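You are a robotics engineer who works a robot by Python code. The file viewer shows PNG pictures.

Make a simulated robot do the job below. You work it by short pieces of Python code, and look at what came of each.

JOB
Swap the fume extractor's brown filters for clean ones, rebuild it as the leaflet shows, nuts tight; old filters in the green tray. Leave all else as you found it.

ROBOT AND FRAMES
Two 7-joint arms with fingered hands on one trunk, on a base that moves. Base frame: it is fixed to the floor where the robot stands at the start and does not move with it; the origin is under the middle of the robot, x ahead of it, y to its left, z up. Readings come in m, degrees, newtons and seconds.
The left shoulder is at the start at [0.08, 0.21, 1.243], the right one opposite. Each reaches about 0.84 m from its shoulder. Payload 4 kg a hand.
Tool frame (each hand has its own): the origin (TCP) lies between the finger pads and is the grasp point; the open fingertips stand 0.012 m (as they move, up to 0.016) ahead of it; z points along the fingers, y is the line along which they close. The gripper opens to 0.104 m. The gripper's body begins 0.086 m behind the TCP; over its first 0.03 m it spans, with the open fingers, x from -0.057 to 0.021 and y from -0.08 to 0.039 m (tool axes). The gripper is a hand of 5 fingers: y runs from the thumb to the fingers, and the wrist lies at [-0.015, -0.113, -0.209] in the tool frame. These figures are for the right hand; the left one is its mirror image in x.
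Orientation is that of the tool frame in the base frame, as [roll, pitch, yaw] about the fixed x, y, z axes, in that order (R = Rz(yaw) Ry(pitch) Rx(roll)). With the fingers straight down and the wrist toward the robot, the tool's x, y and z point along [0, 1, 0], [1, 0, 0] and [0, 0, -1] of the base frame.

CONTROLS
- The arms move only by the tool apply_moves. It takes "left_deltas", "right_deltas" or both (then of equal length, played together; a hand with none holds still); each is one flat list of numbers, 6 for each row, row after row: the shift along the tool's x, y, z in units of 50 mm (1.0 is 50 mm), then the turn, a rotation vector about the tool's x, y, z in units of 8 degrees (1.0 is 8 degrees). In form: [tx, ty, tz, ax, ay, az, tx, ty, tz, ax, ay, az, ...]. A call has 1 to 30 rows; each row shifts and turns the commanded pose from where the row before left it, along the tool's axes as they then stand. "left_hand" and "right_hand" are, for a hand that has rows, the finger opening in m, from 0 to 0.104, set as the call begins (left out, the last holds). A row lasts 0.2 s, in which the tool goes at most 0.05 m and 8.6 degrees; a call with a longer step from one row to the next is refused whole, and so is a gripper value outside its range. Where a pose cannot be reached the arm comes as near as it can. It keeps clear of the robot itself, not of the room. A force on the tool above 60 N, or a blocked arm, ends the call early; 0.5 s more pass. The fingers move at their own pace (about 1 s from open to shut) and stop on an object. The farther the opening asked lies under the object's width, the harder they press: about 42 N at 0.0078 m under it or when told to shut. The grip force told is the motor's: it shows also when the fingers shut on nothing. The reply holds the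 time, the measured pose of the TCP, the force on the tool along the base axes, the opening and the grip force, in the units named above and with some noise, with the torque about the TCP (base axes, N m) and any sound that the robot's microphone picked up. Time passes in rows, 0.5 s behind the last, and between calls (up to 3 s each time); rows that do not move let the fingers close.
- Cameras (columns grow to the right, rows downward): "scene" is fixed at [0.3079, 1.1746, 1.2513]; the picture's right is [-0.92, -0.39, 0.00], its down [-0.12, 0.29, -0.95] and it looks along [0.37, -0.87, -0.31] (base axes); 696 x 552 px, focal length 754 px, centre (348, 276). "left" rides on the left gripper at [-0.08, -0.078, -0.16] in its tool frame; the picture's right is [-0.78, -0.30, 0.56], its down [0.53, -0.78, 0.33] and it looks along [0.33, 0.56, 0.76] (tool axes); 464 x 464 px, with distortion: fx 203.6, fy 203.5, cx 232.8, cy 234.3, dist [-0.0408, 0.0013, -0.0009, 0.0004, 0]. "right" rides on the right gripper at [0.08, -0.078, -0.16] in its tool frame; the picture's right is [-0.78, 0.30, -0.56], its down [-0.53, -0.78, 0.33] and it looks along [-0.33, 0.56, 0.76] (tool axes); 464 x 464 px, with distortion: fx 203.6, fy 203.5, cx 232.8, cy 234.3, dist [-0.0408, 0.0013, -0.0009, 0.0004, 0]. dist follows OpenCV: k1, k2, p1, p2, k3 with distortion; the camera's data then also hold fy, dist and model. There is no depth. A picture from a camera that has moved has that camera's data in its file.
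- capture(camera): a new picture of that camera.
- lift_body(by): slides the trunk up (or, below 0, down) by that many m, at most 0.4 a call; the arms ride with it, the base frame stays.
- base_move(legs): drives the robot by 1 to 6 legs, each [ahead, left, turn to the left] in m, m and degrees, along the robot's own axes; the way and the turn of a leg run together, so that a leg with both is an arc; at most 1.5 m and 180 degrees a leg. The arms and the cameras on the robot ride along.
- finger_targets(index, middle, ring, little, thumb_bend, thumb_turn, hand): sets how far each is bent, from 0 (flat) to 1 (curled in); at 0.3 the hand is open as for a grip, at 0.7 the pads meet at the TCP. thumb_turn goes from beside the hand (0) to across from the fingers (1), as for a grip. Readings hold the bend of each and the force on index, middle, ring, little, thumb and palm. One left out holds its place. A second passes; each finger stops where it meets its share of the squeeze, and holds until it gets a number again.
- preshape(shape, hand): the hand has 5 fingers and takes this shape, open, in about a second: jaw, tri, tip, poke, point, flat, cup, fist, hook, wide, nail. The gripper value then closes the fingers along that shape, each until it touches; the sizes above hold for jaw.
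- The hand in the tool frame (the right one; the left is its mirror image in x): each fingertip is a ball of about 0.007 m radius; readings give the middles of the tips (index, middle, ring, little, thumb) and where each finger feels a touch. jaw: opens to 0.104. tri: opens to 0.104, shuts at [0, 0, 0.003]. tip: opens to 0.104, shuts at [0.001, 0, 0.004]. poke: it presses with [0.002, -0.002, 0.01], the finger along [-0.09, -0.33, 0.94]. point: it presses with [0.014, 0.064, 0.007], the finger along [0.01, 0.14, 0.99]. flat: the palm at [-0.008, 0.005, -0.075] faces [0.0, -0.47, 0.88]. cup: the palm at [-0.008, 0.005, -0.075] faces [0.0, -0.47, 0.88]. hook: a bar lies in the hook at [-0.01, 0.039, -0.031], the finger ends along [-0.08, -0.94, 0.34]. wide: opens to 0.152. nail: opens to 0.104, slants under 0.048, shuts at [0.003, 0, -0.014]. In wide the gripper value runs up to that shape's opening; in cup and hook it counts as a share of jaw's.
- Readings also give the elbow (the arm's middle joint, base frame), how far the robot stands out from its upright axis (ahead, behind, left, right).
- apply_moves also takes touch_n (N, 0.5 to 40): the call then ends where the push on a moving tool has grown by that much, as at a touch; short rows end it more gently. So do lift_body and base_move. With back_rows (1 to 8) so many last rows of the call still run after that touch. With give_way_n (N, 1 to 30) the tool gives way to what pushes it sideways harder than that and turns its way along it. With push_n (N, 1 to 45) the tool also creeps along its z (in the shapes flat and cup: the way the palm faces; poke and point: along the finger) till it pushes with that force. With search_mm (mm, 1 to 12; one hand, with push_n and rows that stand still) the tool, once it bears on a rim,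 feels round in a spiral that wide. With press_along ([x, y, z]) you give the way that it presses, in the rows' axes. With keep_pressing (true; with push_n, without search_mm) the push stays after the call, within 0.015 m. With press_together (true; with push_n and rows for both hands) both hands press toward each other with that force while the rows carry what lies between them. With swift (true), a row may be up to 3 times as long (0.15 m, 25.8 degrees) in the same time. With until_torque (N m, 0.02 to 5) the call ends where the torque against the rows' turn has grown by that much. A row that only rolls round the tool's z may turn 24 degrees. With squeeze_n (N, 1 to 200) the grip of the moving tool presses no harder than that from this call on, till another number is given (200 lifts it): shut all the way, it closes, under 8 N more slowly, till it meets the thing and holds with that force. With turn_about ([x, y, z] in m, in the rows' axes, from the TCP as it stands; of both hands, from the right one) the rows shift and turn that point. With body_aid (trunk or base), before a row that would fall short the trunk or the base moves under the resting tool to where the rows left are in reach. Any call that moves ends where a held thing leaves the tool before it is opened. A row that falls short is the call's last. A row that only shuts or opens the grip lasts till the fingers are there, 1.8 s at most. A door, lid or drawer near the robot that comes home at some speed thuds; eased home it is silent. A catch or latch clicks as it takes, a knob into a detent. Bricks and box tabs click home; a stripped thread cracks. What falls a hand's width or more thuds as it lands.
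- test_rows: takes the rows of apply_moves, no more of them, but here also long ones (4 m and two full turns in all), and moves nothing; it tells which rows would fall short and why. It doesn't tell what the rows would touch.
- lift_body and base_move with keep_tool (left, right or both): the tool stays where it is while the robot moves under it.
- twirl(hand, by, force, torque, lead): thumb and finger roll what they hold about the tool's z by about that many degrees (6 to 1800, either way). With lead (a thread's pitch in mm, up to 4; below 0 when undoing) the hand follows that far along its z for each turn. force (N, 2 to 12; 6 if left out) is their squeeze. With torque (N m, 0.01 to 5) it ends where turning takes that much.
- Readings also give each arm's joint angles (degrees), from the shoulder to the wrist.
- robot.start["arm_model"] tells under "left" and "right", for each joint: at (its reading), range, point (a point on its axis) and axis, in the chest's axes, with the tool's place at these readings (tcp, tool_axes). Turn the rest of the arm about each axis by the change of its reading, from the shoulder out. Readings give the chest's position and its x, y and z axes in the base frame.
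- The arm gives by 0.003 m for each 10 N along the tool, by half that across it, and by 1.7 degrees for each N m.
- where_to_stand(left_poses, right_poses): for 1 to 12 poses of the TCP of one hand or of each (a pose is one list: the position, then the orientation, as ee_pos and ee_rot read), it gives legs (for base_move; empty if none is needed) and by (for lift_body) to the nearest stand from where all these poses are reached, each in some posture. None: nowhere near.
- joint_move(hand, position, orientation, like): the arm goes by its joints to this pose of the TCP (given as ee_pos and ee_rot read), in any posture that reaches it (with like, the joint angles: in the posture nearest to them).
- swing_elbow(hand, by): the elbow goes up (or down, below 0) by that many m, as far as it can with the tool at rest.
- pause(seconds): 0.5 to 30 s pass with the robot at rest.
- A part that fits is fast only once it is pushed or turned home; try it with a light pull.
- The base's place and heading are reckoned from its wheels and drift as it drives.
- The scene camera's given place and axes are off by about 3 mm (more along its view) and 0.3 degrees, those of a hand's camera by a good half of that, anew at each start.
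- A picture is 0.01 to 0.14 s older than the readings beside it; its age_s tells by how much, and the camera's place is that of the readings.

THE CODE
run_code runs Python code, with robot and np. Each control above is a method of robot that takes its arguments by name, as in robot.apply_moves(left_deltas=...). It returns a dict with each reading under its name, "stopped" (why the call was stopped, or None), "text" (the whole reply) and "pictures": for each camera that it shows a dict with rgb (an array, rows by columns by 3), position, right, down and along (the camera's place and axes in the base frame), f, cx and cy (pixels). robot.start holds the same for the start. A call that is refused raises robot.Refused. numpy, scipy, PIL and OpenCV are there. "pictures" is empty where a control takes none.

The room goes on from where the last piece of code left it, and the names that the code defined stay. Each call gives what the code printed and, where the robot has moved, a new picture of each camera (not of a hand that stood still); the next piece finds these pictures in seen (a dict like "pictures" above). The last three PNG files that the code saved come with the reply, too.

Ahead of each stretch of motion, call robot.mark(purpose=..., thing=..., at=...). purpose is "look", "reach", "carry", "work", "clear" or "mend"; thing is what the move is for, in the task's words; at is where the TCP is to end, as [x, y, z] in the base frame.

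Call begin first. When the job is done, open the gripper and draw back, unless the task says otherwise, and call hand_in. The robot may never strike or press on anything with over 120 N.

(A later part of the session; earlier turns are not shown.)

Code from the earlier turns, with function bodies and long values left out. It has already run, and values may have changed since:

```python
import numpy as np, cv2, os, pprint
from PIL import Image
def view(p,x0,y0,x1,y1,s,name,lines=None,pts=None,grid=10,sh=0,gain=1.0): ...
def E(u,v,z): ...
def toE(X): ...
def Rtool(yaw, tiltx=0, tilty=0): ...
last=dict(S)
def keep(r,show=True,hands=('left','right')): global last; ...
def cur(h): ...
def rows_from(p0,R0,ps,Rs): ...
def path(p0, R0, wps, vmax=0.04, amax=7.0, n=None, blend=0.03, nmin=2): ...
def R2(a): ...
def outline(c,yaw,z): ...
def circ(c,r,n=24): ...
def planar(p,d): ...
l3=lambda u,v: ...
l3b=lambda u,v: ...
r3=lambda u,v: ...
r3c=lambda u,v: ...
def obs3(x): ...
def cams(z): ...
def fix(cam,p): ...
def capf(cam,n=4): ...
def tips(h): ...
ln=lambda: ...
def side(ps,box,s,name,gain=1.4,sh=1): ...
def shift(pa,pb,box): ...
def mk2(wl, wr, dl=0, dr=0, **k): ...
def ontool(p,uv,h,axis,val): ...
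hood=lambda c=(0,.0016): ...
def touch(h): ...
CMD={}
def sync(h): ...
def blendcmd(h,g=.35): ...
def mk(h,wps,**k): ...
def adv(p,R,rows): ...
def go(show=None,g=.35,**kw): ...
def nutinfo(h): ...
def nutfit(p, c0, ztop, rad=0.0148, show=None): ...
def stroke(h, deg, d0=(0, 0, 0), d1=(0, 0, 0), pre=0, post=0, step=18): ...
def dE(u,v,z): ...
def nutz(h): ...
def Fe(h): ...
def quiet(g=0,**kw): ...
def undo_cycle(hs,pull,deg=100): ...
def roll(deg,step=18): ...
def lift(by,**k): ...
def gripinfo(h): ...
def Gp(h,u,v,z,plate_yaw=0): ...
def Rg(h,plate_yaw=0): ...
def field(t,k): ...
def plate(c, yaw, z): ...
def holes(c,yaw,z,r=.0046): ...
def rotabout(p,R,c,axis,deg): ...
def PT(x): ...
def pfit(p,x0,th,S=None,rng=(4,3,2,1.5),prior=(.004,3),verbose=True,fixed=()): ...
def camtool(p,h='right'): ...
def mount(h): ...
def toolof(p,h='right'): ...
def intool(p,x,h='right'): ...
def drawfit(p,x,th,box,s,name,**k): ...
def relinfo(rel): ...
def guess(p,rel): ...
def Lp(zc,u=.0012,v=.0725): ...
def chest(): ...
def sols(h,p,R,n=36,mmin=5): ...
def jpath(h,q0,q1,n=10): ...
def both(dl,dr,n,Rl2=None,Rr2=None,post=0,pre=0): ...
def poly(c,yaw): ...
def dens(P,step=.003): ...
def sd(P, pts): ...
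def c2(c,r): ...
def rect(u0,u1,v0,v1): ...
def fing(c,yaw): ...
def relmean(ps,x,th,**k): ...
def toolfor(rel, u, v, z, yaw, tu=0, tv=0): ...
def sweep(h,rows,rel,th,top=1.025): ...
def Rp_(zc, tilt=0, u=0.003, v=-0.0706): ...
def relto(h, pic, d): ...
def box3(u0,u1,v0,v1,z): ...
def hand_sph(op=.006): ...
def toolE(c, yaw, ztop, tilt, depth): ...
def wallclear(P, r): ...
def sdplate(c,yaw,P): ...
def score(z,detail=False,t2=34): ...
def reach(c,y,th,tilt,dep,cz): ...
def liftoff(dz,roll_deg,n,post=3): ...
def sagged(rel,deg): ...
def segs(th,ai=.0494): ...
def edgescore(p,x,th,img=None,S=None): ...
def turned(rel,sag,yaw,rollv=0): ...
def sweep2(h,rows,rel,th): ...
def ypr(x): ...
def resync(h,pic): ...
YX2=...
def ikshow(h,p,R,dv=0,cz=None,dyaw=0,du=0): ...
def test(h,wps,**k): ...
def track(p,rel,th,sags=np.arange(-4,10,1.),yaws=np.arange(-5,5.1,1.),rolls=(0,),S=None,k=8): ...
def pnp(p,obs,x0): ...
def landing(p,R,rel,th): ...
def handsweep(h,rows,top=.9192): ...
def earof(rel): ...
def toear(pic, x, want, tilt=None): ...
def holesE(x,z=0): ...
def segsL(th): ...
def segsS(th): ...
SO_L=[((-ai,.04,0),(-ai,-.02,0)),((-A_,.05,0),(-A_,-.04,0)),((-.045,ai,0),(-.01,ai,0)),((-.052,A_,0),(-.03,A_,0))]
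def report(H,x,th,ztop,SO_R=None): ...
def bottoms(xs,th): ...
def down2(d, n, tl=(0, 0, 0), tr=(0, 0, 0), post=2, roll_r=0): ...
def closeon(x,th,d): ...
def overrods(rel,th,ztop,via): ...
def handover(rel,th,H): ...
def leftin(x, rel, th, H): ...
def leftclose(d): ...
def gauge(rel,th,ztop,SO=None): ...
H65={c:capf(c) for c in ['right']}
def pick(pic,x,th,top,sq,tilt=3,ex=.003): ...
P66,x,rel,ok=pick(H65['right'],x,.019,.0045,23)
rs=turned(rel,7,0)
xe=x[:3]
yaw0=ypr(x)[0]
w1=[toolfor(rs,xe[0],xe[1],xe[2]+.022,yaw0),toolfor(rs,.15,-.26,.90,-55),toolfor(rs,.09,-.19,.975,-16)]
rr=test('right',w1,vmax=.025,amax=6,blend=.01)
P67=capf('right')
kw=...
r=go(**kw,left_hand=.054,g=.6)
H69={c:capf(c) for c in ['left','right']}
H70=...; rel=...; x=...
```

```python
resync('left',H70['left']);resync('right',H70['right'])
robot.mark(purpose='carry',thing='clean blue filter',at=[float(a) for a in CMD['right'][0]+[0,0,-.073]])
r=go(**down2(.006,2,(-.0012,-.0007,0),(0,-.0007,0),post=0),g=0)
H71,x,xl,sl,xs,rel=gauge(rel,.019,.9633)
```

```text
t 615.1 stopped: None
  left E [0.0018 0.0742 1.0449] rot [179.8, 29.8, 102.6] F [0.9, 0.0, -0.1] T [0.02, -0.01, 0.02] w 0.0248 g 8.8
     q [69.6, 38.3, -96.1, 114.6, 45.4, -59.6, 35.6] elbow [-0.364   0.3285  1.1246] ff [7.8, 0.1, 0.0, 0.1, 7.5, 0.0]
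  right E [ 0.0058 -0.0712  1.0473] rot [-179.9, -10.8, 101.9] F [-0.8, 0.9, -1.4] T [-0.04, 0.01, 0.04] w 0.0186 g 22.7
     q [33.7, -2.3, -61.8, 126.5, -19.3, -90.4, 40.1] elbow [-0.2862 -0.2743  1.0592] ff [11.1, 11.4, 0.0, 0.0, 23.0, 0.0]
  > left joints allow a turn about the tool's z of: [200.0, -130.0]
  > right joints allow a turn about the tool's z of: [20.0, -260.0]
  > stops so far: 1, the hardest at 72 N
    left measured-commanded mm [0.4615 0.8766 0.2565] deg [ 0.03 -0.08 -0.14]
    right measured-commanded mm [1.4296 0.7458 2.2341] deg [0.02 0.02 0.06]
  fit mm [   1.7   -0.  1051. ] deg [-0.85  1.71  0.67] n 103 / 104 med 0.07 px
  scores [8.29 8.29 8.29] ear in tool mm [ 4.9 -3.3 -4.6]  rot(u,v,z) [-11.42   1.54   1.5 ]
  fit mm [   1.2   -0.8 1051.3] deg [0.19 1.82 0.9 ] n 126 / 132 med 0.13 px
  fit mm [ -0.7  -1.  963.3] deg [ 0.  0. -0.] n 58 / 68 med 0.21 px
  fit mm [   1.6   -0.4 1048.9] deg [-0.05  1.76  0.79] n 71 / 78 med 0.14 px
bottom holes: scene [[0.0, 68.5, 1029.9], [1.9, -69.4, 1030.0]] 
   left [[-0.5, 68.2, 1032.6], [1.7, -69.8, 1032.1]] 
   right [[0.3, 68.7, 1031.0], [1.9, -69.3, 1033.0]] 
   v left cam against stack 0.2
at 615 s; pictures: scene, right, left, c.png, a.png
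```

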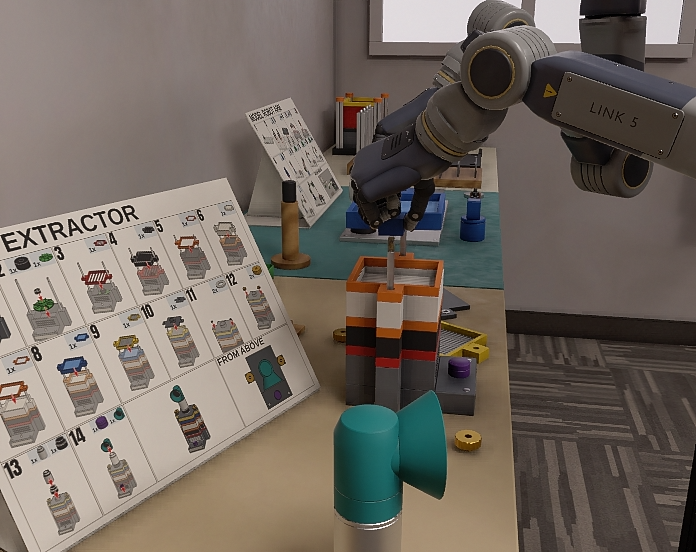

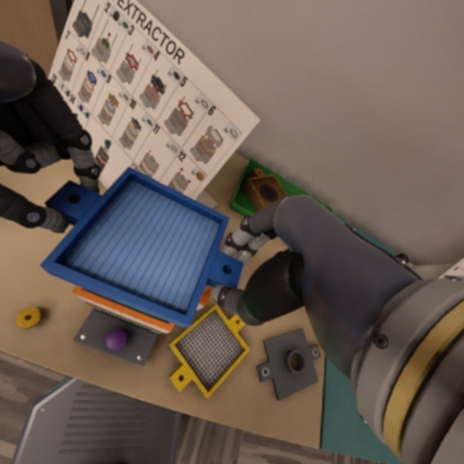

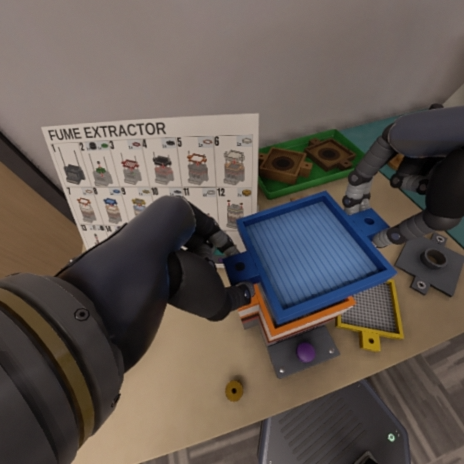

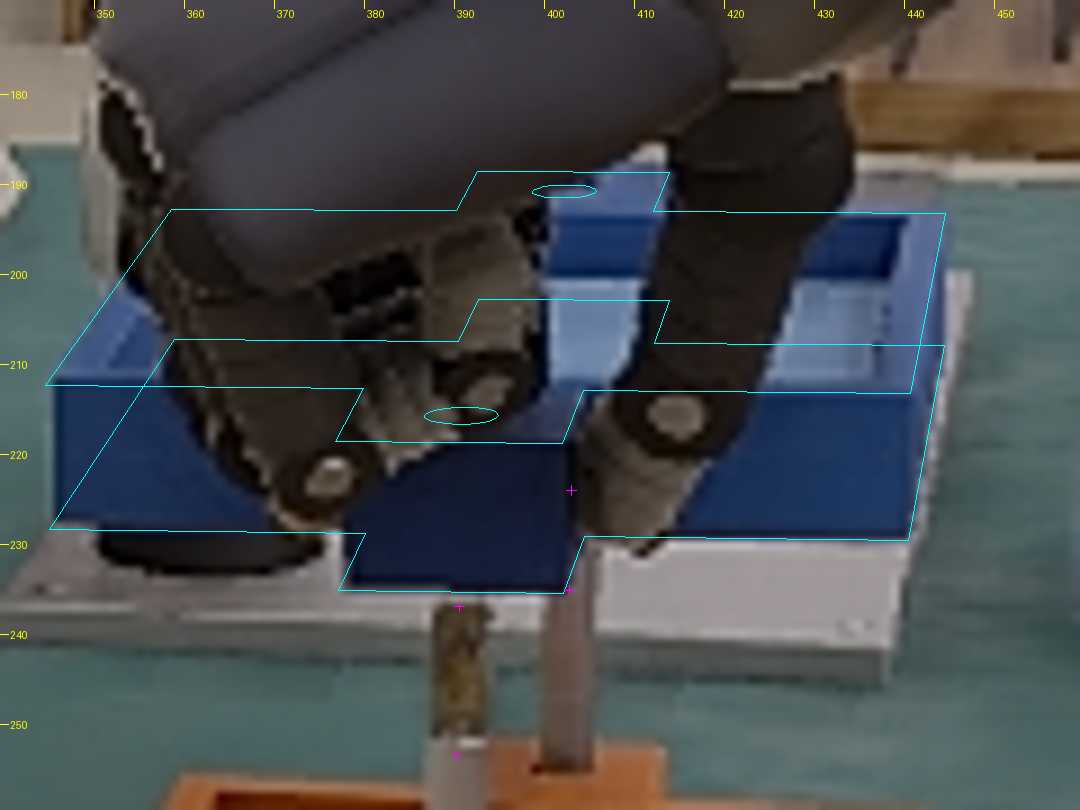

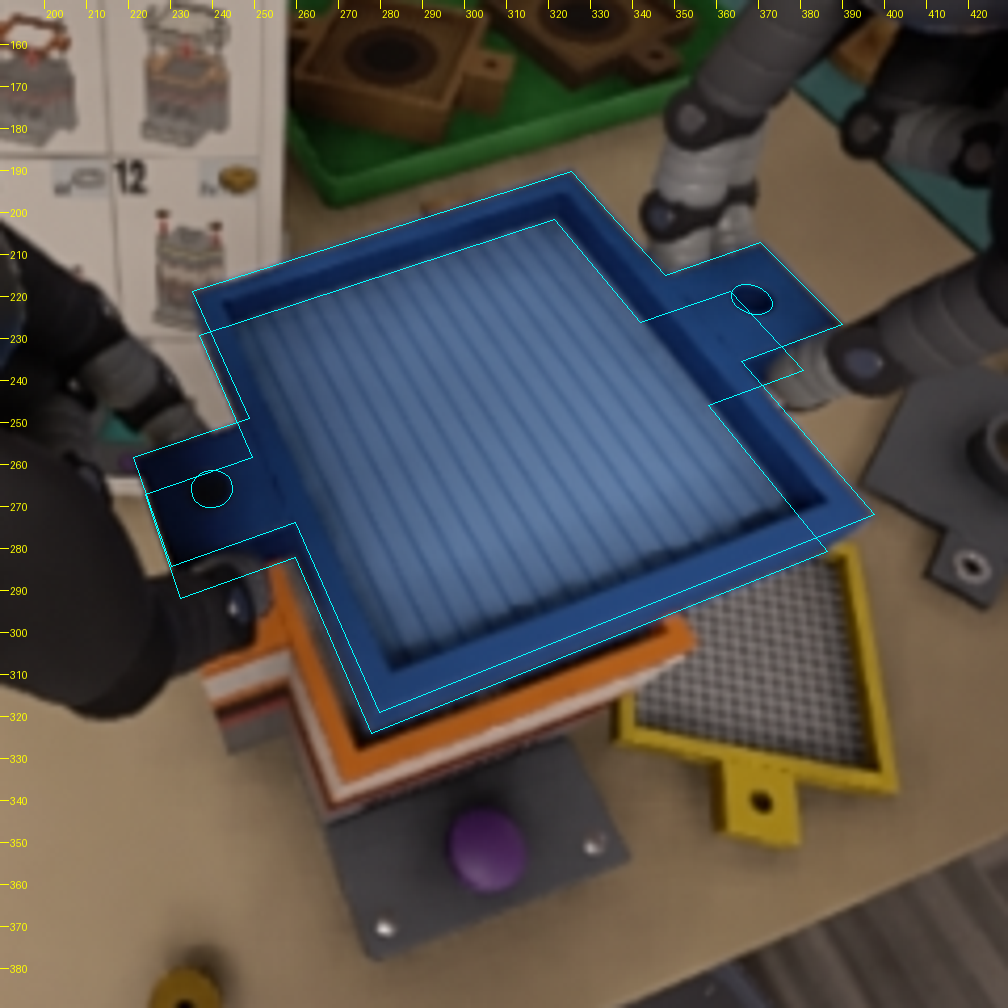

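```python
resync('left',H71['left']);resync('right',H71['right'])
r=go(**down2(.003,1,(0,0,0),(-.0013,0.0002,0),post=0),g=0)
P=capf('right',6);x,rel=track(P,rel,.019,sags=np.arange(-2,3,1.),yaws=np.arange(-3,3.1,1),k=3);print(bottoms(x,.019))
S_=capf('scene',6);xs=pfit(S_,x,.019,S=segsS(.019),fixed=(1,4,5),rng=(2.5,1.5,1),prior=(.004,.3));print(bottoms(xs,.019))
b=holesE(xs,-.019)
if np.abs(b[:,0]-.0002).max()<.0011:
    lift(-.068,touch_n=4)
```

```text
t 615.9 stopped: None
  left E [-0.0002  0.0732  1.0409] rot [179.9, 29.9, 102.8] F [-0.3, -0.2, 0.7] T [-0.02, -0.01, 0.0] w 0.0243 g 9.2
     q [69.8, 38.7, -96.9, 114.5, 45.3, -58.8, 36.1] elbow [-0.3658  0.3332  1.1235] ff [7.7, 0.1, 0.1, 0.1, 7.6, 0.0]
  right E [ 0.0028 -0.0713  1.0419] rot [-179.9, -10.8, 101.8] F [-0.2, -0.2, -0.7] T [-0.08, -0.01, 0.02] w 0.0186 g 23.1
     q [33.7, -4.1, -61.4, 126.5, -20.4, -89.2, 39.2] elbow [-0.2955 -0.2733  1.0602] ff [11.7, 11.2, 0.0, 0.0, 23.0, 0.0]
  > left joints allow a turn about the tool's z of: [200.0, -130.0]
  > right joints allow a turn about the tool's z of: [30.0, -260.0]
  > stops so far: 1, the hardest at 72 N
    left measured-commanded mm [-0.9284 -0.2422 -0.5849] deg [-0.14 -0.04  0.13]
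    right measured-commanded mm [-1.6494  0.9045 -1.8963] deg [ 0.19 -0.1  -0.12]
  fit mm [   0.1    0.9 1048.1] deg [-0.15  1.44  0.1 ] n 102 / 104 med 0.07 px
  scores [8.35 8.35 7.45] ear in tool mm [ 4.8 -3.3 -4.6]  rot(u,v,z) [-10.96   1.31   0.88]
[[-0.5, 69.9, 1029.0], [-0.2, -68.1, 1029.3]]
  fit mm [   0.7    0.9 1045.9] deg [0.66 1.44 0.1 ] n 58 / 78 med 0.25 px
[[0.2, 70.2, 1027.7], [0.4, -67.8, 1026.2]]
t 618.3 stopped: the force on the tool changed by as much as was asked; the commanded pose is now the measured one
  left E [0.0012 0.0741 1.0219] rot [179.7, 29.9, 102.8] F [0.9, -0.3, 0.9] T [-0.01, -0.01, 0.01] w 0.0242 g 9.0
     q [69.8, 38.7, -97.0, 114.6, 45.3, -58.8, 36.2] elbow [-0.3623  0.3302  1.1068] ff [8.5, 0.0, 0.0, 0.0, 7.4, 0.0]
  right E [ 0.0035 -0.0725  1.0232] rot [-180.0, -10.8, 101.8] F [1.0, 0.9, 0.9] T [-0.04, -0.04, 0.04] w 0.0184 g 22.9
     q [36.7, -4.5, -63.9, 126.6, -20.4, -88.9, 38.5] elbow [-0.2973 -0.2718  1.04  ] ff [11.6, 11.5, 0.0, 0.0, 22.9, 0.0]
  > stops so far: 1, the hardest at 72 N
  > stopped: the force on the tool changed by as much as was asked; the commanded pose is now the measured one
chest 1.3586 -> 1.3386
at 618 s; pictures: scene, right, left
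```

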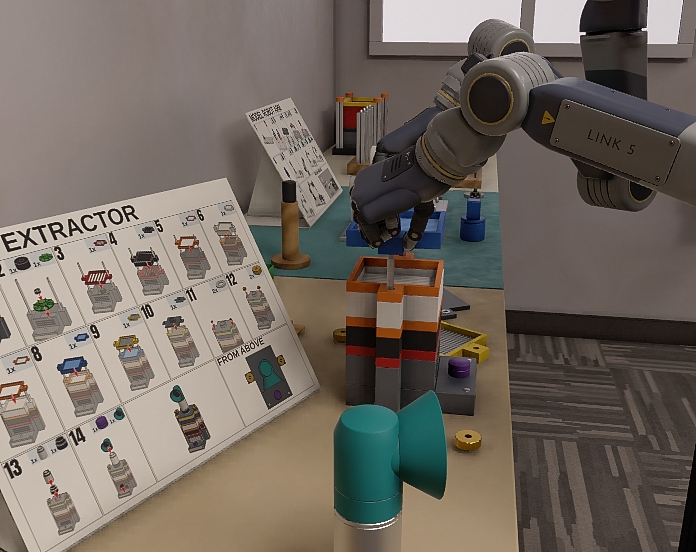

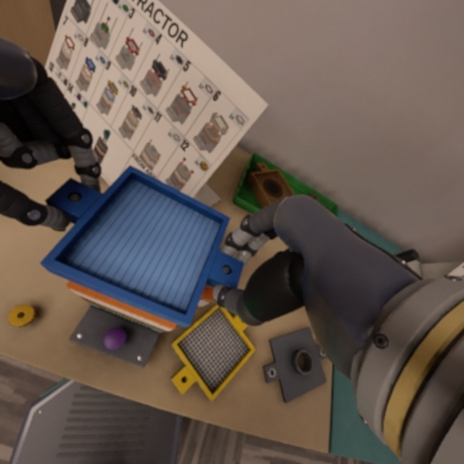

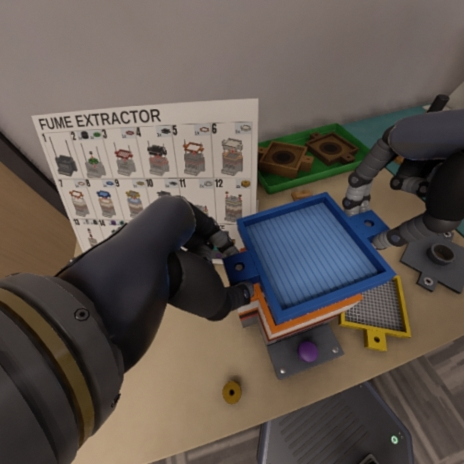

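```python
keep(robot.pause(seconds=1.0),show=False)
for h in ('left','right'): print(h,Fe(h).round(2),last[h+'_ft_torque'],touch(h))
H72,x,xl,sl,xs,rel=gauge(rel,.019,.9633)
```

```text
left [0.79 0.15 1.25] [0.0, -0.01, 0.05] left_touch: [[-0.0005, 0.0152, 0.0042], -, -, -, [0.0003, -0.0135, 0.0031]]
right [-0.09 -0.1   0.92] [-0.06, 0.01, 0.07] right_touch: [[0.0088, 0.0117, 0.0045], [-0.0086, 0.0113, 0.0034], -, -, [-0.0002, -0.0161, 0.0031]]
  fit mm [   1.1    0.6 1028.2] deg [-0.2   1.33  0.2 ] n 103 / 104 med 0.07 px
  scores [8.26 8.26 7.48] ear in tool mm [ 5.1 -3.3 -4.6]  rot(u,v,z) [-10.95   1.25   0.91]
  fit mm [   1.8   -1.8 1028. ] deg [0.13 1.14 0.2 ] n 131 / 132 med 0.12 px
  fit mm [  0.6  -1.2 963.3] deg [ 0.  0. -0.] n 54 / 68 med 0.21 px
  fit mm [   2.3   -0.6 1026.8] deg [0.03 1.24 0.2 ] n 49 / 78 med 0.24 px
bottom holes: scene [[1.6, 68.4, 1007.9], [2.1, -69.6, 1007.8]] 
   left [[1.2, 67.2, 1009.1], [1.7, -70.8, 1008.8]] 
   right [[0.5, 69.6, 1008.9], [1.0, -68.4, 1009.4]] 
   v left cam against stack -0.6
at 619 s; pictures: scene, c.png, a.png
```

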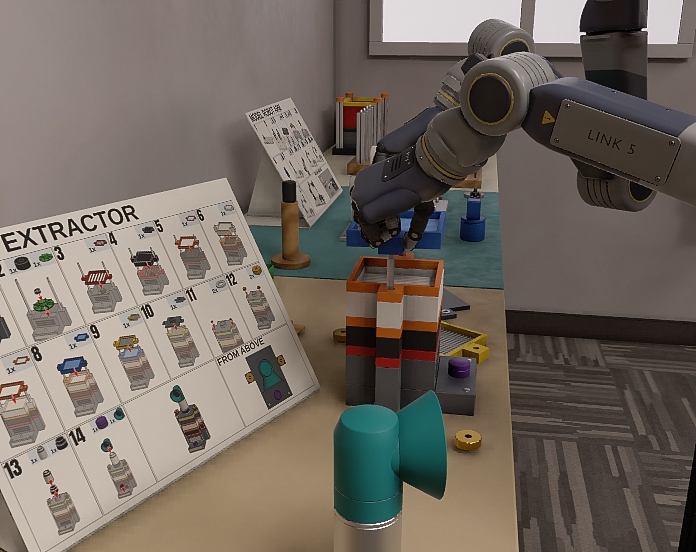

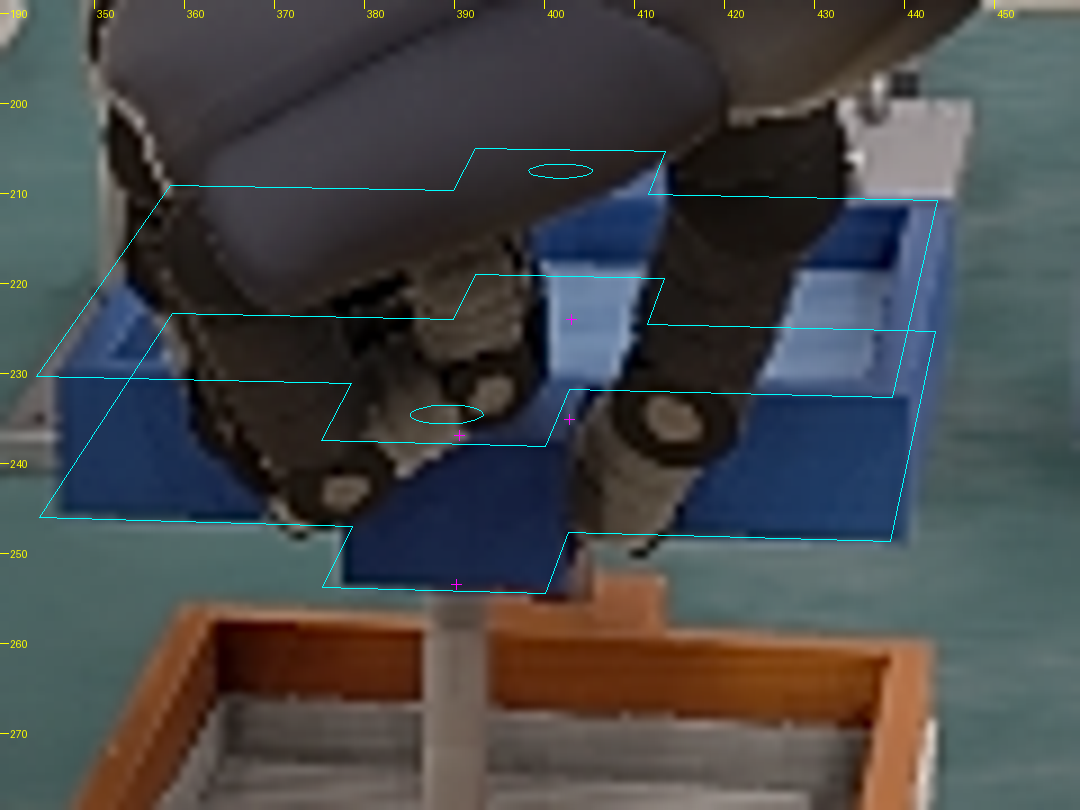

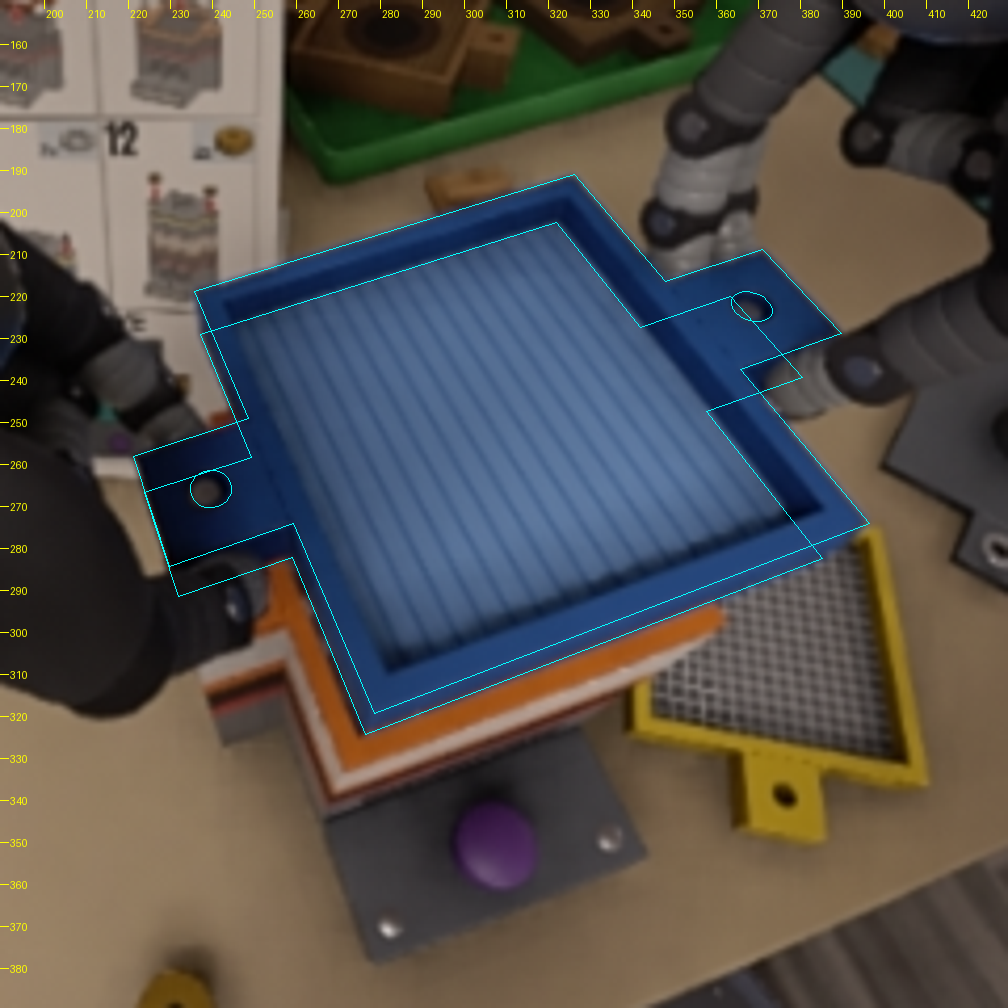

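```python
m=(x+xl)/2;m[0]-=.0013;m[1]=0.0004
xs=pfit(H72['scene'],m,.019,S=segsS(.019),fixed=(1,4,5),rng=(1.5,1),prior=(.004,.3));print(bottoms(xs,.019))
drawfit(H72['scene'],xs,.019,(340,195,460,285),9,'c.png',gain=1.2,pts=[E(.0003,.0694,1.0245),E(.0003,.0694,1.005),E(.0003,-.0686,.99),E(.0003,-.0686,1.005)])
view(H72['left'],222,250,256,284,14,'_a.png',gain=2.2);view(H72['left'],351,206,385,240,14,'_b.png',gain=2.2)
view(H72['right'],58,182,92,216,14,'_c.png',gain=2.2);view(H72['right'],211,254,245,288,14,'_d.png',gain=2.2)
I=[np.array(Image.open(n)) for n in ['_a.png','_b.png','_c.png','_d.png']]
for n in ['_a.png','_b.png','_c.png','_d.png']: os.remove(n)
Image.fromarray(np.vstack([np.hstack(I[:2]),np.hstack(I[2:])])).save('a.png')
```

```text
fit mm [   0.3    0.4 1027.2] deg [0.04 1.24 0.2 ] n 63 / 78 med 0.16 px
[[-0.4, 69.4, 1008.2], [0.1, -68.6, 1008.1]]
at 619 s; pictures: c.png, a.png
```

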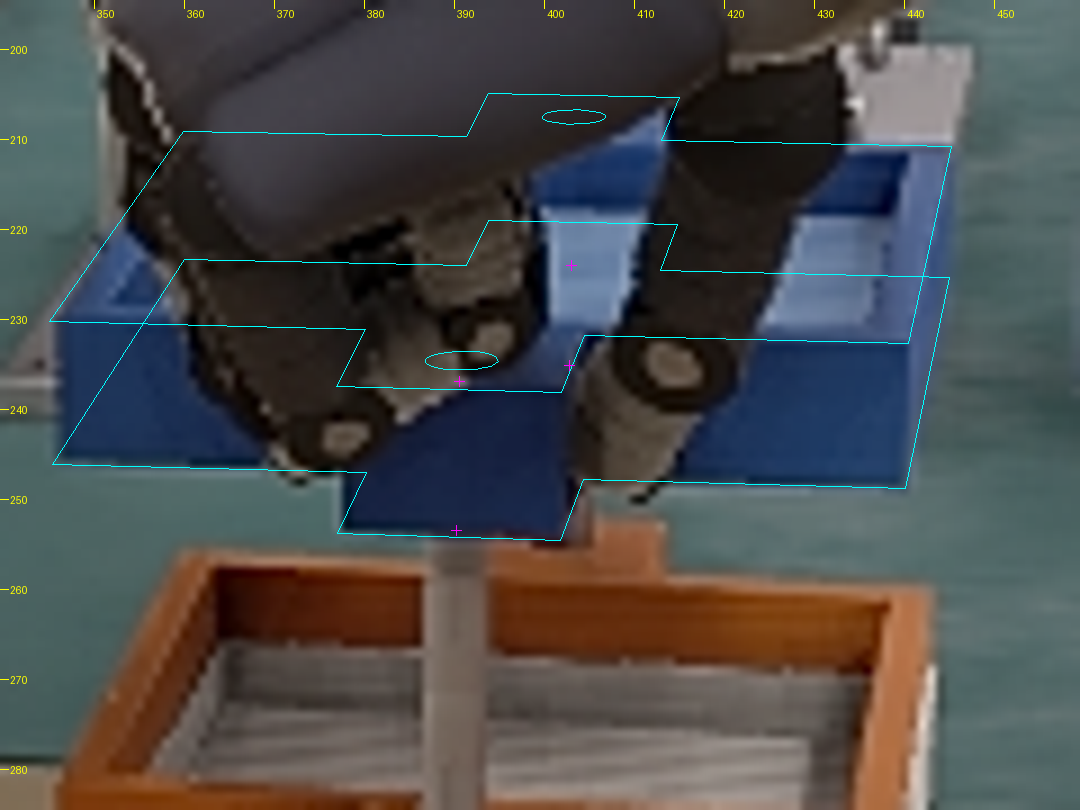

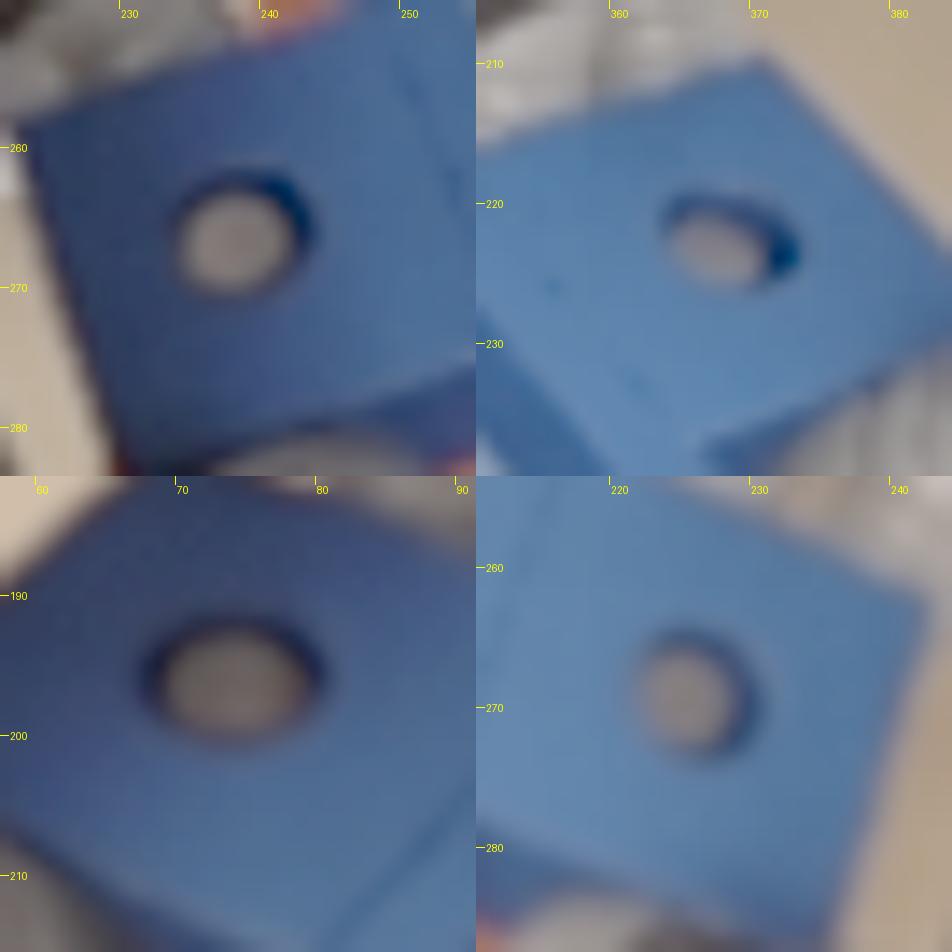

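```python
resync('left',H72['left']);resync('right',H72['right'])
r=go(**down2(-.0004,1,(.0009,0,0),(.0004,0,0),post=2),g=0)
for h in ('left','right'): print(h,Fe(h).round(2))
lift(-.048,touch_n=4)
```

```text
t 619.9 stopped: None
  left E [0.001 0.072 1.023] rot [179.9, 29.9, 102.8] F [0.9, -0.7, 1.5] T [0.02, -0.01, 0.0] w 0.024 g 8.9
     q [69.3, 38.8, -96.6, 114.3, 45.4, -58.9, 36.2] elbow [-0.3642  0.3317  1.1071] ff [8.1, 0.0, 0.1, 0.0, 8.0, 0.2]
  right E [ 0.0039 -0.0728  1.0231] rot [-179.9, -10.8, 101.9] F [-1.9, 0.4, 1.2] T [-0.06, 0.02, 0.07] w 0.0184 g 23.4
     q [36.8, -4.3, -63.9, 126.5, -20.1, -89.0, 38.4] elbow [-0.2964 -0.2716  1.0425] ff [11.1, 10.4, 0.0, 0.0, 22.7, 0.0]
  > left joints allow a turn about the tool's z of: [200.0, -130.0]
  > right joints allow a turn about the tool's z of: [30.0, -260.0]
  > stops so far: 1, the hardest at 72 N
    left measured-commanded mm [-1.0837 -0.6379  0.7879] deg [0.03 0.02 0.07]
    right measured-commanded mm [-0.7641 -0.1882 -0.3068] deg [ 0.05 -0.01 -0.11]
left [0.12 0.21 1.99]
right [-0.43  0.16  1.4 ]
t 621.1 stopped: the force on the tool changed by as much as was asked; the commanded pose is now the measured one
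  left E [0.0012 0.0721 1.0225] rot [179.9, 29.9, 102.8] F [2.1, 0.0, 1.5] T [0.05, -0.04, 0.02] w 0.026 g 9.0
     q [69.3, 38.8, -96.6, 114.3, 45.4, -58.9, 36.3] elbow [-0.3626  0.3305  1.1056] ff [9.1, 0.0, 0.0, 0.1, 7.8, 0.0]
  right E [ 0.0054 -0.0734  1.0227] rot [-180.0, -10.9, 101.9] F [-0.5, 1.7, 2.5] T [-0.06, -0.04, 0.0] w 0.0181 g 23.0
     q [36.6, -4.4, -63.6, 126.6, -20.2, -88.9, 38.4] elbow [-0.2958 -0.2696  1.0396] ff [11.6, 10.3, 0.0, 0.1, 22.2, 0.0]
  > stops so far: 1, the hardest at 72 N
  > stopped: the force on the tool changed by as much as was asked; the commanded pose is now the measured one
chest 1.3385 -> 1.3379
at 621 s; pictures: scene
```

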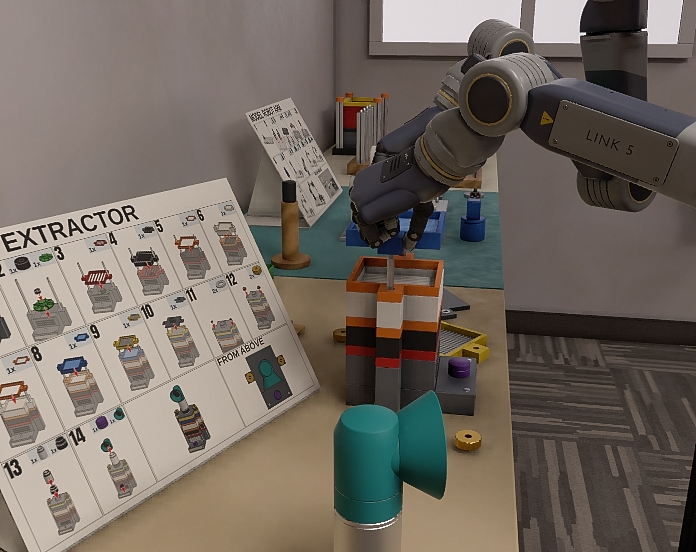

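```python
keep(robot.pause(seconds=1.0),show=False)
for h in ('left','right'): print(h,Fe(h).round(2),last[h+'_ft_torque'],touch(h))
H73={c:capf(c,8) for c in ['left','right','scene']}
x,rel=track(H73['right'],rel,.019,sags=np.arange(-2,3,1.),yaws=np.arange(-3,3.1,1),k=3)
xl=pfit(H73['left'],x,.019,S=segsL(.019),rng=(3,2,1.5,1))
m=(x+xl)/2;m[0]=.0005;m[1]=0.0004
xs=pfit(H73['scene'],m,.019,S=segsS(.019),fixed=(1,4,5),rng=(1.5,1),prior=(.004,.3));print(bottoms(xs,.019))
drawfit(H73['scene'],xs,.019,(340,195,460,285),9,'c.png',gain=1.2,pts=[E(.0003,.0694,1.0245),E(.0003,.0694,1.005),E(.0003,-.0686,.99),E(.0003,-.0686,1.005)])
def holesview(H,name='a.png'):
    view(H['left'],222,250,256,284,14,'_a.png',gain=2.2);view(H['left'],351,206,385,240,14,'_b.png',gain=2.2)
    view(H['right'],58,182,92,216,14,'_c.png',gain=2.2);view(H['right'],211,254,245,288,14,'_d.png',gain=2.2)
    I=[np.array(Image.open(n)) for n in ['_a.png','_b.png','_c.png','_d.png']]
    for n in ['_a.png','_b.png','_c.png','_d.png']: os.remove(n)
    Image.fromarray(np.vstack([np.hstack(I[:2]),np.hstack(I[2:])])).save(name)
holesview(H73)
```

```text
left [ 1.28 -0.26  1.67] [0.01, 0.0, 0.0] left_touch: [[-0.001, 0.0138, 0.0031], -, -, -, [0.0004, -0.0147, 0.0029]]
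right [-0.6   1.55  1.82] [-0.05, -0.01, 0.02] right_touch: [[0.0091, 0.0115, 0.0041], [-0.0096, 0.0125, 0.0032], -, -, [-0.0004, -0.0157, 0.0024]]
  fit mm [   1.6    0.6 1028.2] deg [-0.21  1.05  0.2 ] n 102 / 104 med 0.07 px
  scores [8.27 8.27 7.99] ear in tool mm [ 5.2 -3.5 -4.6]  rot(u,v,z) [-10.94   1.01   0.95]
  fit mm [   1.9   -1.6 1027.8] deg [0.51 1.06 0.32] n 131 / 132 med 0.12 px
  fit mm [   0.6    0.4 1027.2] deg [0.13 1.05 0.26] n 66 / 78 med 0.14 px
[[-0.0, 69.4, 1008.3], [0.6, -68.6, 1008.0]]
at 622 s; pictures: scene, c.png, a.png
```

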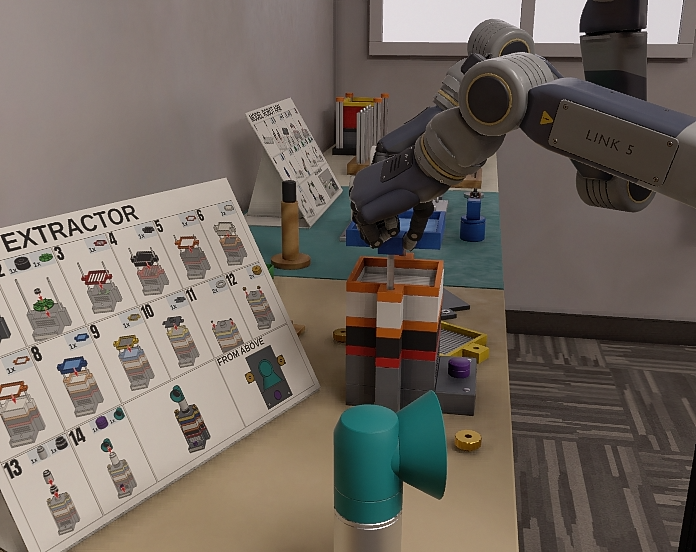

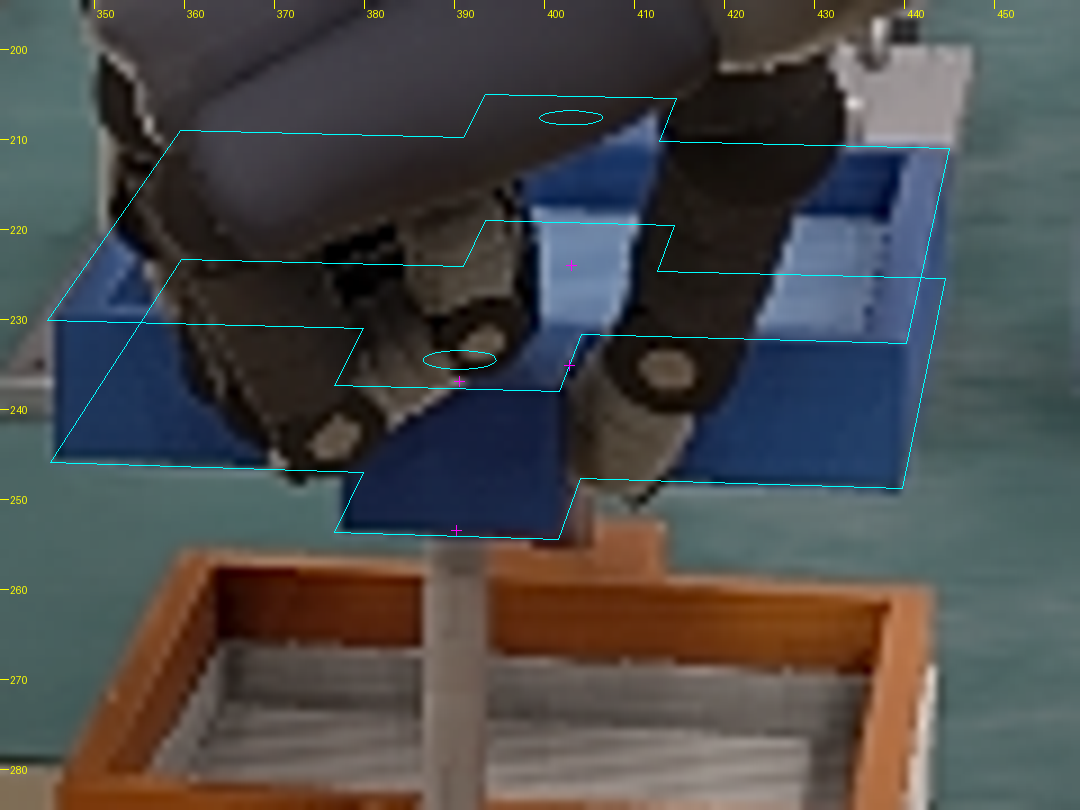

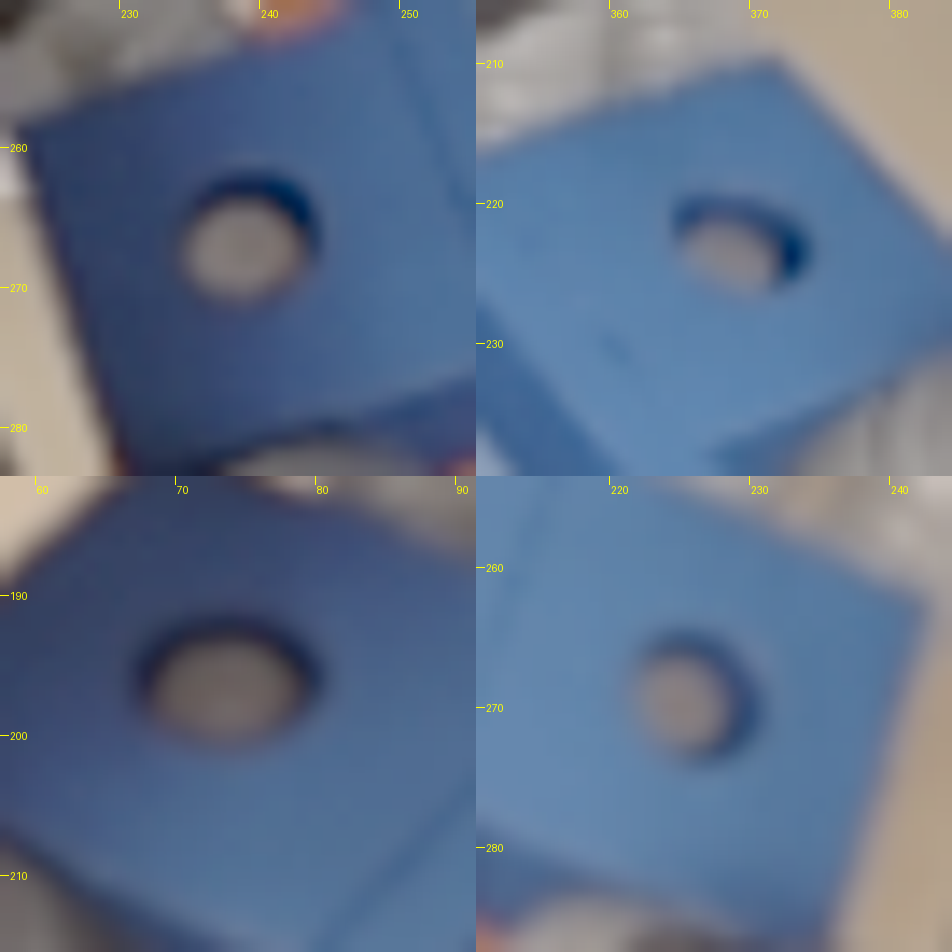

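```python
resync('left',H73['left']);resync('right',H73['right'])
robot.mark(purpose='carry',thing='clean blue filter',at=[float(a) for a in CMD['right'][0]+[0,0,-.045]])
r=go(**down2(-.0012,1,(.0001,.0007,0),(-.0002,.0009,0),post=3),g=0)
for h in ('left','right'): print(h,Fe(h).round(2))
H74={c:capf(c,8) for c in ['left','right','scene']};holesview(H74)
x,rel=track(H74['right'],rel,.019,sags=np.arange(-2,3,1.),yaws=np.arange(-3,3.1,1),k=3)
xl=pfit(H74['left'],x,.019,S=segsL(.019),rng=(3,2,1.5,1))
sl=pfit(H74['left'],(0,0,.9633,0,0,0),.01,S=SO_L,fixed=(2,3,4,5),rng=(2.5,1.5,1));print((xl-sl)[:2]*1e3)
```

```text
t 622.9 stopped: None
  left E [0.0016 0.0738 1.0232] rot [180.0, 29.9, 102.9] F [0.4, 1.0, -0.2] T [-0.03, -0.01, 0.04] w 0.0259 g 9.0
     q [69.4, 39.0, -96.5, 114.5, 45.6, -59.0, 36.3] elbow [-0.363   0.3331  1.1026] ff [8.7, 0.0, 0.1, 0.0, 8.3, 0.0]
  right E [ 0.0046 -0.0707  1.0228] rot [-180.0, -10.8, 101.8] F [-0.1, -0.5, -0.7] T [-0.08, -0.03, 0.02] w 0.0185 g 22.9
     q [36.3, -3.6, -64.3, 126.5, -20.2, -89.6, 39.4] elbow [-0.2921 -0.2753  1.0395] ff [11.6, 10.2, 0.0, 0.0, 22.0, 0.1]
  > left joints allow a turn about the tool's z of: [200.0, -130.0]
  > right joints allow a turn about the tool's z of: [30.0, -260.0]
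  > stops so far: 1, the hardest at 72 N
    left measured-commanded mm [-0.1647  0.9864  0.4723] deg [-0.11  0.03  0.09]
    right measured-commanded mm [-0.5344  1.3786 -1.2838] deg [ 0.07 -0.08 -0.21]
left [ 0.43 -0.02 -0.13]
right [-0.28 -0.77 -0.81]
  fit mm [   1.9   -0.4 1029.4] deg [-0.28  1.13  0.07] n 102 / 104 med 0.08 px
  scores [8.31 8.31 7.41] ear in tool mm [ 4.8 -3.5 -4.5]  rot(u,v,z) [-10.9    1.08   0.96]
  fit mm [   3.7    0.1 1027.5] deg [0.26 0.86 0.25] n 129 / 132 med 0.11 px
  fit mm [ -1.4  -0.7 963.3] deg [-0. -0.  0.] n 41 / 68 med 0.12 px
[5.0578 0.73  ]
at 623 s; pictures: scene, a.png
```

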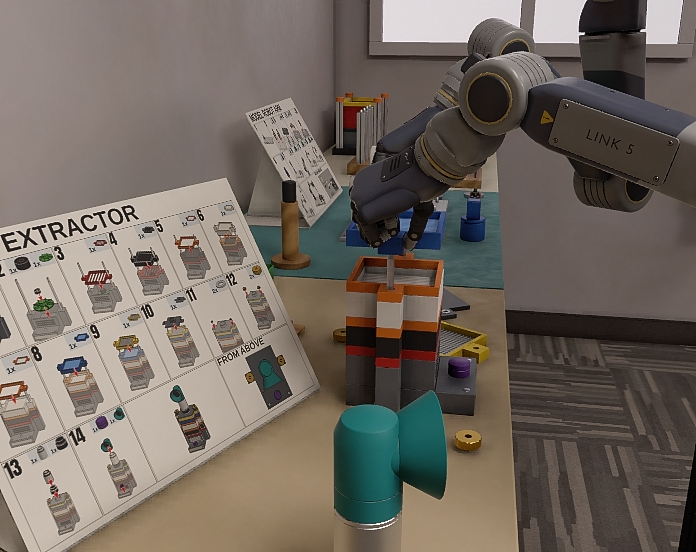

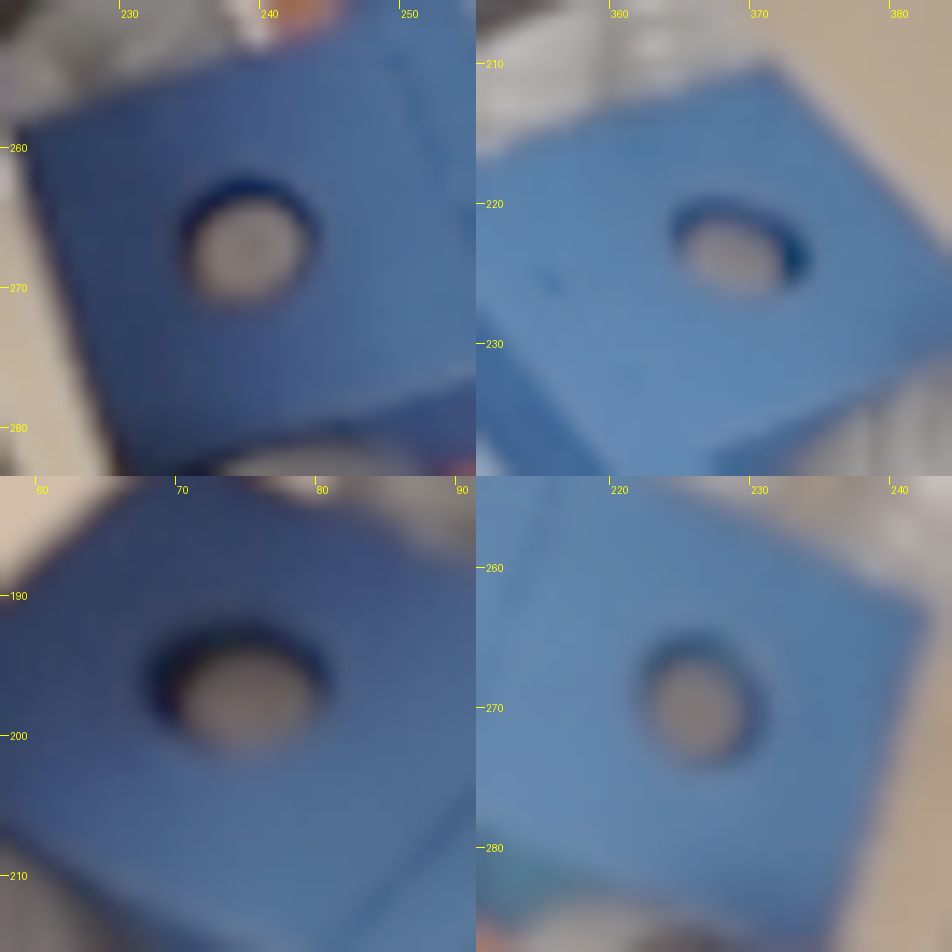

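```python
resync('left',H74['left']);resync('right',H74['right'])
lift(-.049,touch_n=4)
```

```text
t 626.6 stopped: the force on the tool changed by as much as was asked; the commanded pose is now the measured one
  left E [0.001  0.0727 0.9779] rot [180.0, 29.9, 102.9] F [1.0, -0.1, 0.3] T [-0.01, 0.0, 0.04] w 0.026 g 9.0
     q [69.2, 39.1, -96.0, 114.8, 45.8, -59.5, 36.4] elbow [-0.3625  0.3327  1.0591] ff [8.7, 0.1, 0.1, 0.0, 8.1, 0.1]
  right E [ 0.0043 -0.071   0.9778] rot [-180.0, -10.8, 101.8] F [-0.3, 0.7, 0.3] T [-0.04, -0.05, 0.07] w 0.0185 g 23.1
     q [37.0, -2.8, -65.3, 126.8, -19.9, -90.5, 39.9] elbow [-0.2893 -0.2755  0.9912] ff [11.2, 10.4, 0.1, 0.1, 21.8, 0.0]
  > stops so far: 1, the hardest at 72 N
  > stopped: the force on the tool changed by as much as was asked; the commanded pose is now the measured one
chest 1.3378 -> 1.2898
at 627 s; pictures: scene, right, left
```

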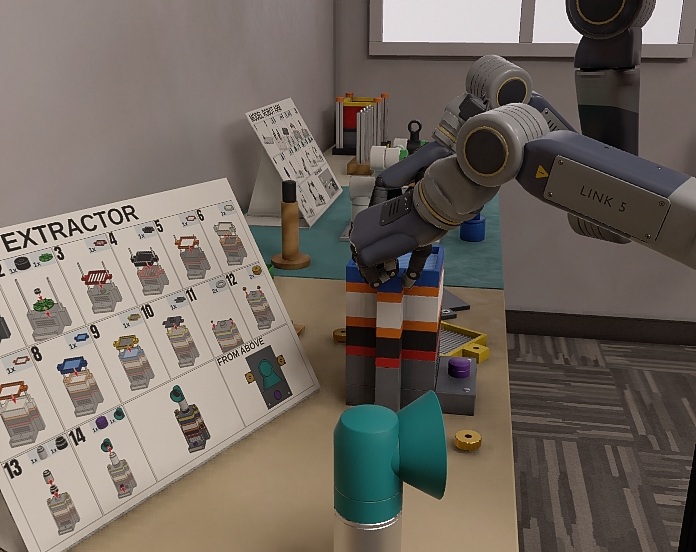

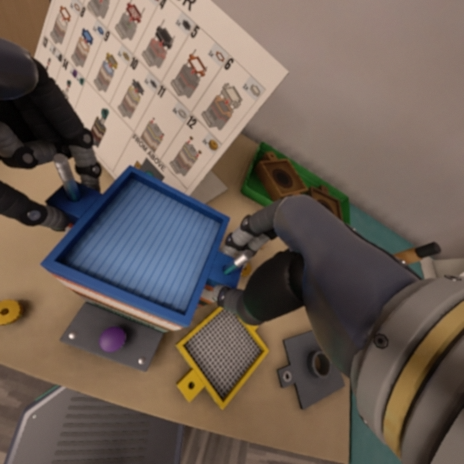

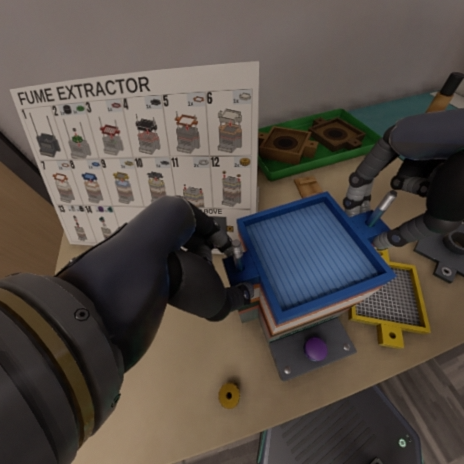

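```python
H75={c:capf(c,6) for c in ['left','right','scene']}
x,rel=track(H75['right'],rel,.019,sags=np.arange(-2,3,1.),yaws=np.arange(-3,3.1,1),k=3)
xl=pfit(H75['left'],x,.019,S=segsL(.019),rng=(3,2,1.5,1))
print(YX2)
YX3=pfit(H75['right'],YX2,.017,fixed=(2,3,4),rng=(3,2,1.5))
drawfit(H75['right'],YX3,.017,(160,290,290,420),7,'a.png')
view(H75['scene'],330,225,470,345,7,'c.png',gain=1.2)
resync('right',H75['right']);resync('left',H75['left'])
HOV=toear(H75['right'],YX3,(.003,-.0022,.028),3);print(toE(HOV[0]))
p,R=CMD['right']
rows=test('right',[(p+dE(0,-.045,0),R),(E(.012,-.17,.93),Rtool(35,tilty=6)),HOV],vmax=.035,amax=7)
print(handsweep('right',rows,.9822))
```

```text
fit mm [  1.3   1.9 983. ] deg [-0.1   0.21  0.2 ] n 101 / 104 med 0.07 px
  scores [7.73 7.73 7.45] ear in tool mm [ 4.9 -3.8 -4.5]  rot(u,v,z) [-10.91   0.23   1.04]
  fit mm [  1.2  -0.  987. ] deg [1.35 2.59 0.29] n 119 / 132 med 0.19 px
[-0.0426 -0.1568  0.817  -0.     -0.     59.2139]
  fit mm [ -38.2 -155.8  817. ] deg [ 0.  -0.  59.4] n 82 / 104 med 0.24 px
[ 0.0261 -0.1913  0.8448]
12 every row is in reach
0 [ 0.005 -0.081  0.978] rod 0.016 stack 0.003
1 [ 0.005 -0.107  0.976] rod 0.031 stack 0.016
2 [ 0.006 -0.124  0.97 ] rod 0.043 stack 0.028
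3 [ 0.007 -0.135  0.961] rod 0.049 stack 0.035
4 [ 0.009 -0.145  0.953] rod 0.055 stack 0.040
5 [ 0.01  -0.155  0.944] rod 0.059 stack 0.044
6 [ 0.011 -0.164  0.934] rod 0.062 stack 0.047
7 [ 0.014 -0.172  0.918] rod 0.065 stack 0.050
8 [ 0.018 -0.179  0.896] rod 0.067 stack 0.052
9 [ 0.022 -0.184  0.872] rod 0.069 stack 0.054
10 [ 0.025 -0.19   0.852] rod 0.071 stack 0.057
11 [ 0.026 -0.191  0.845] rod 0.072 stack 0.058
None
at 627 s; pictures: scene, a.png, c.png
```

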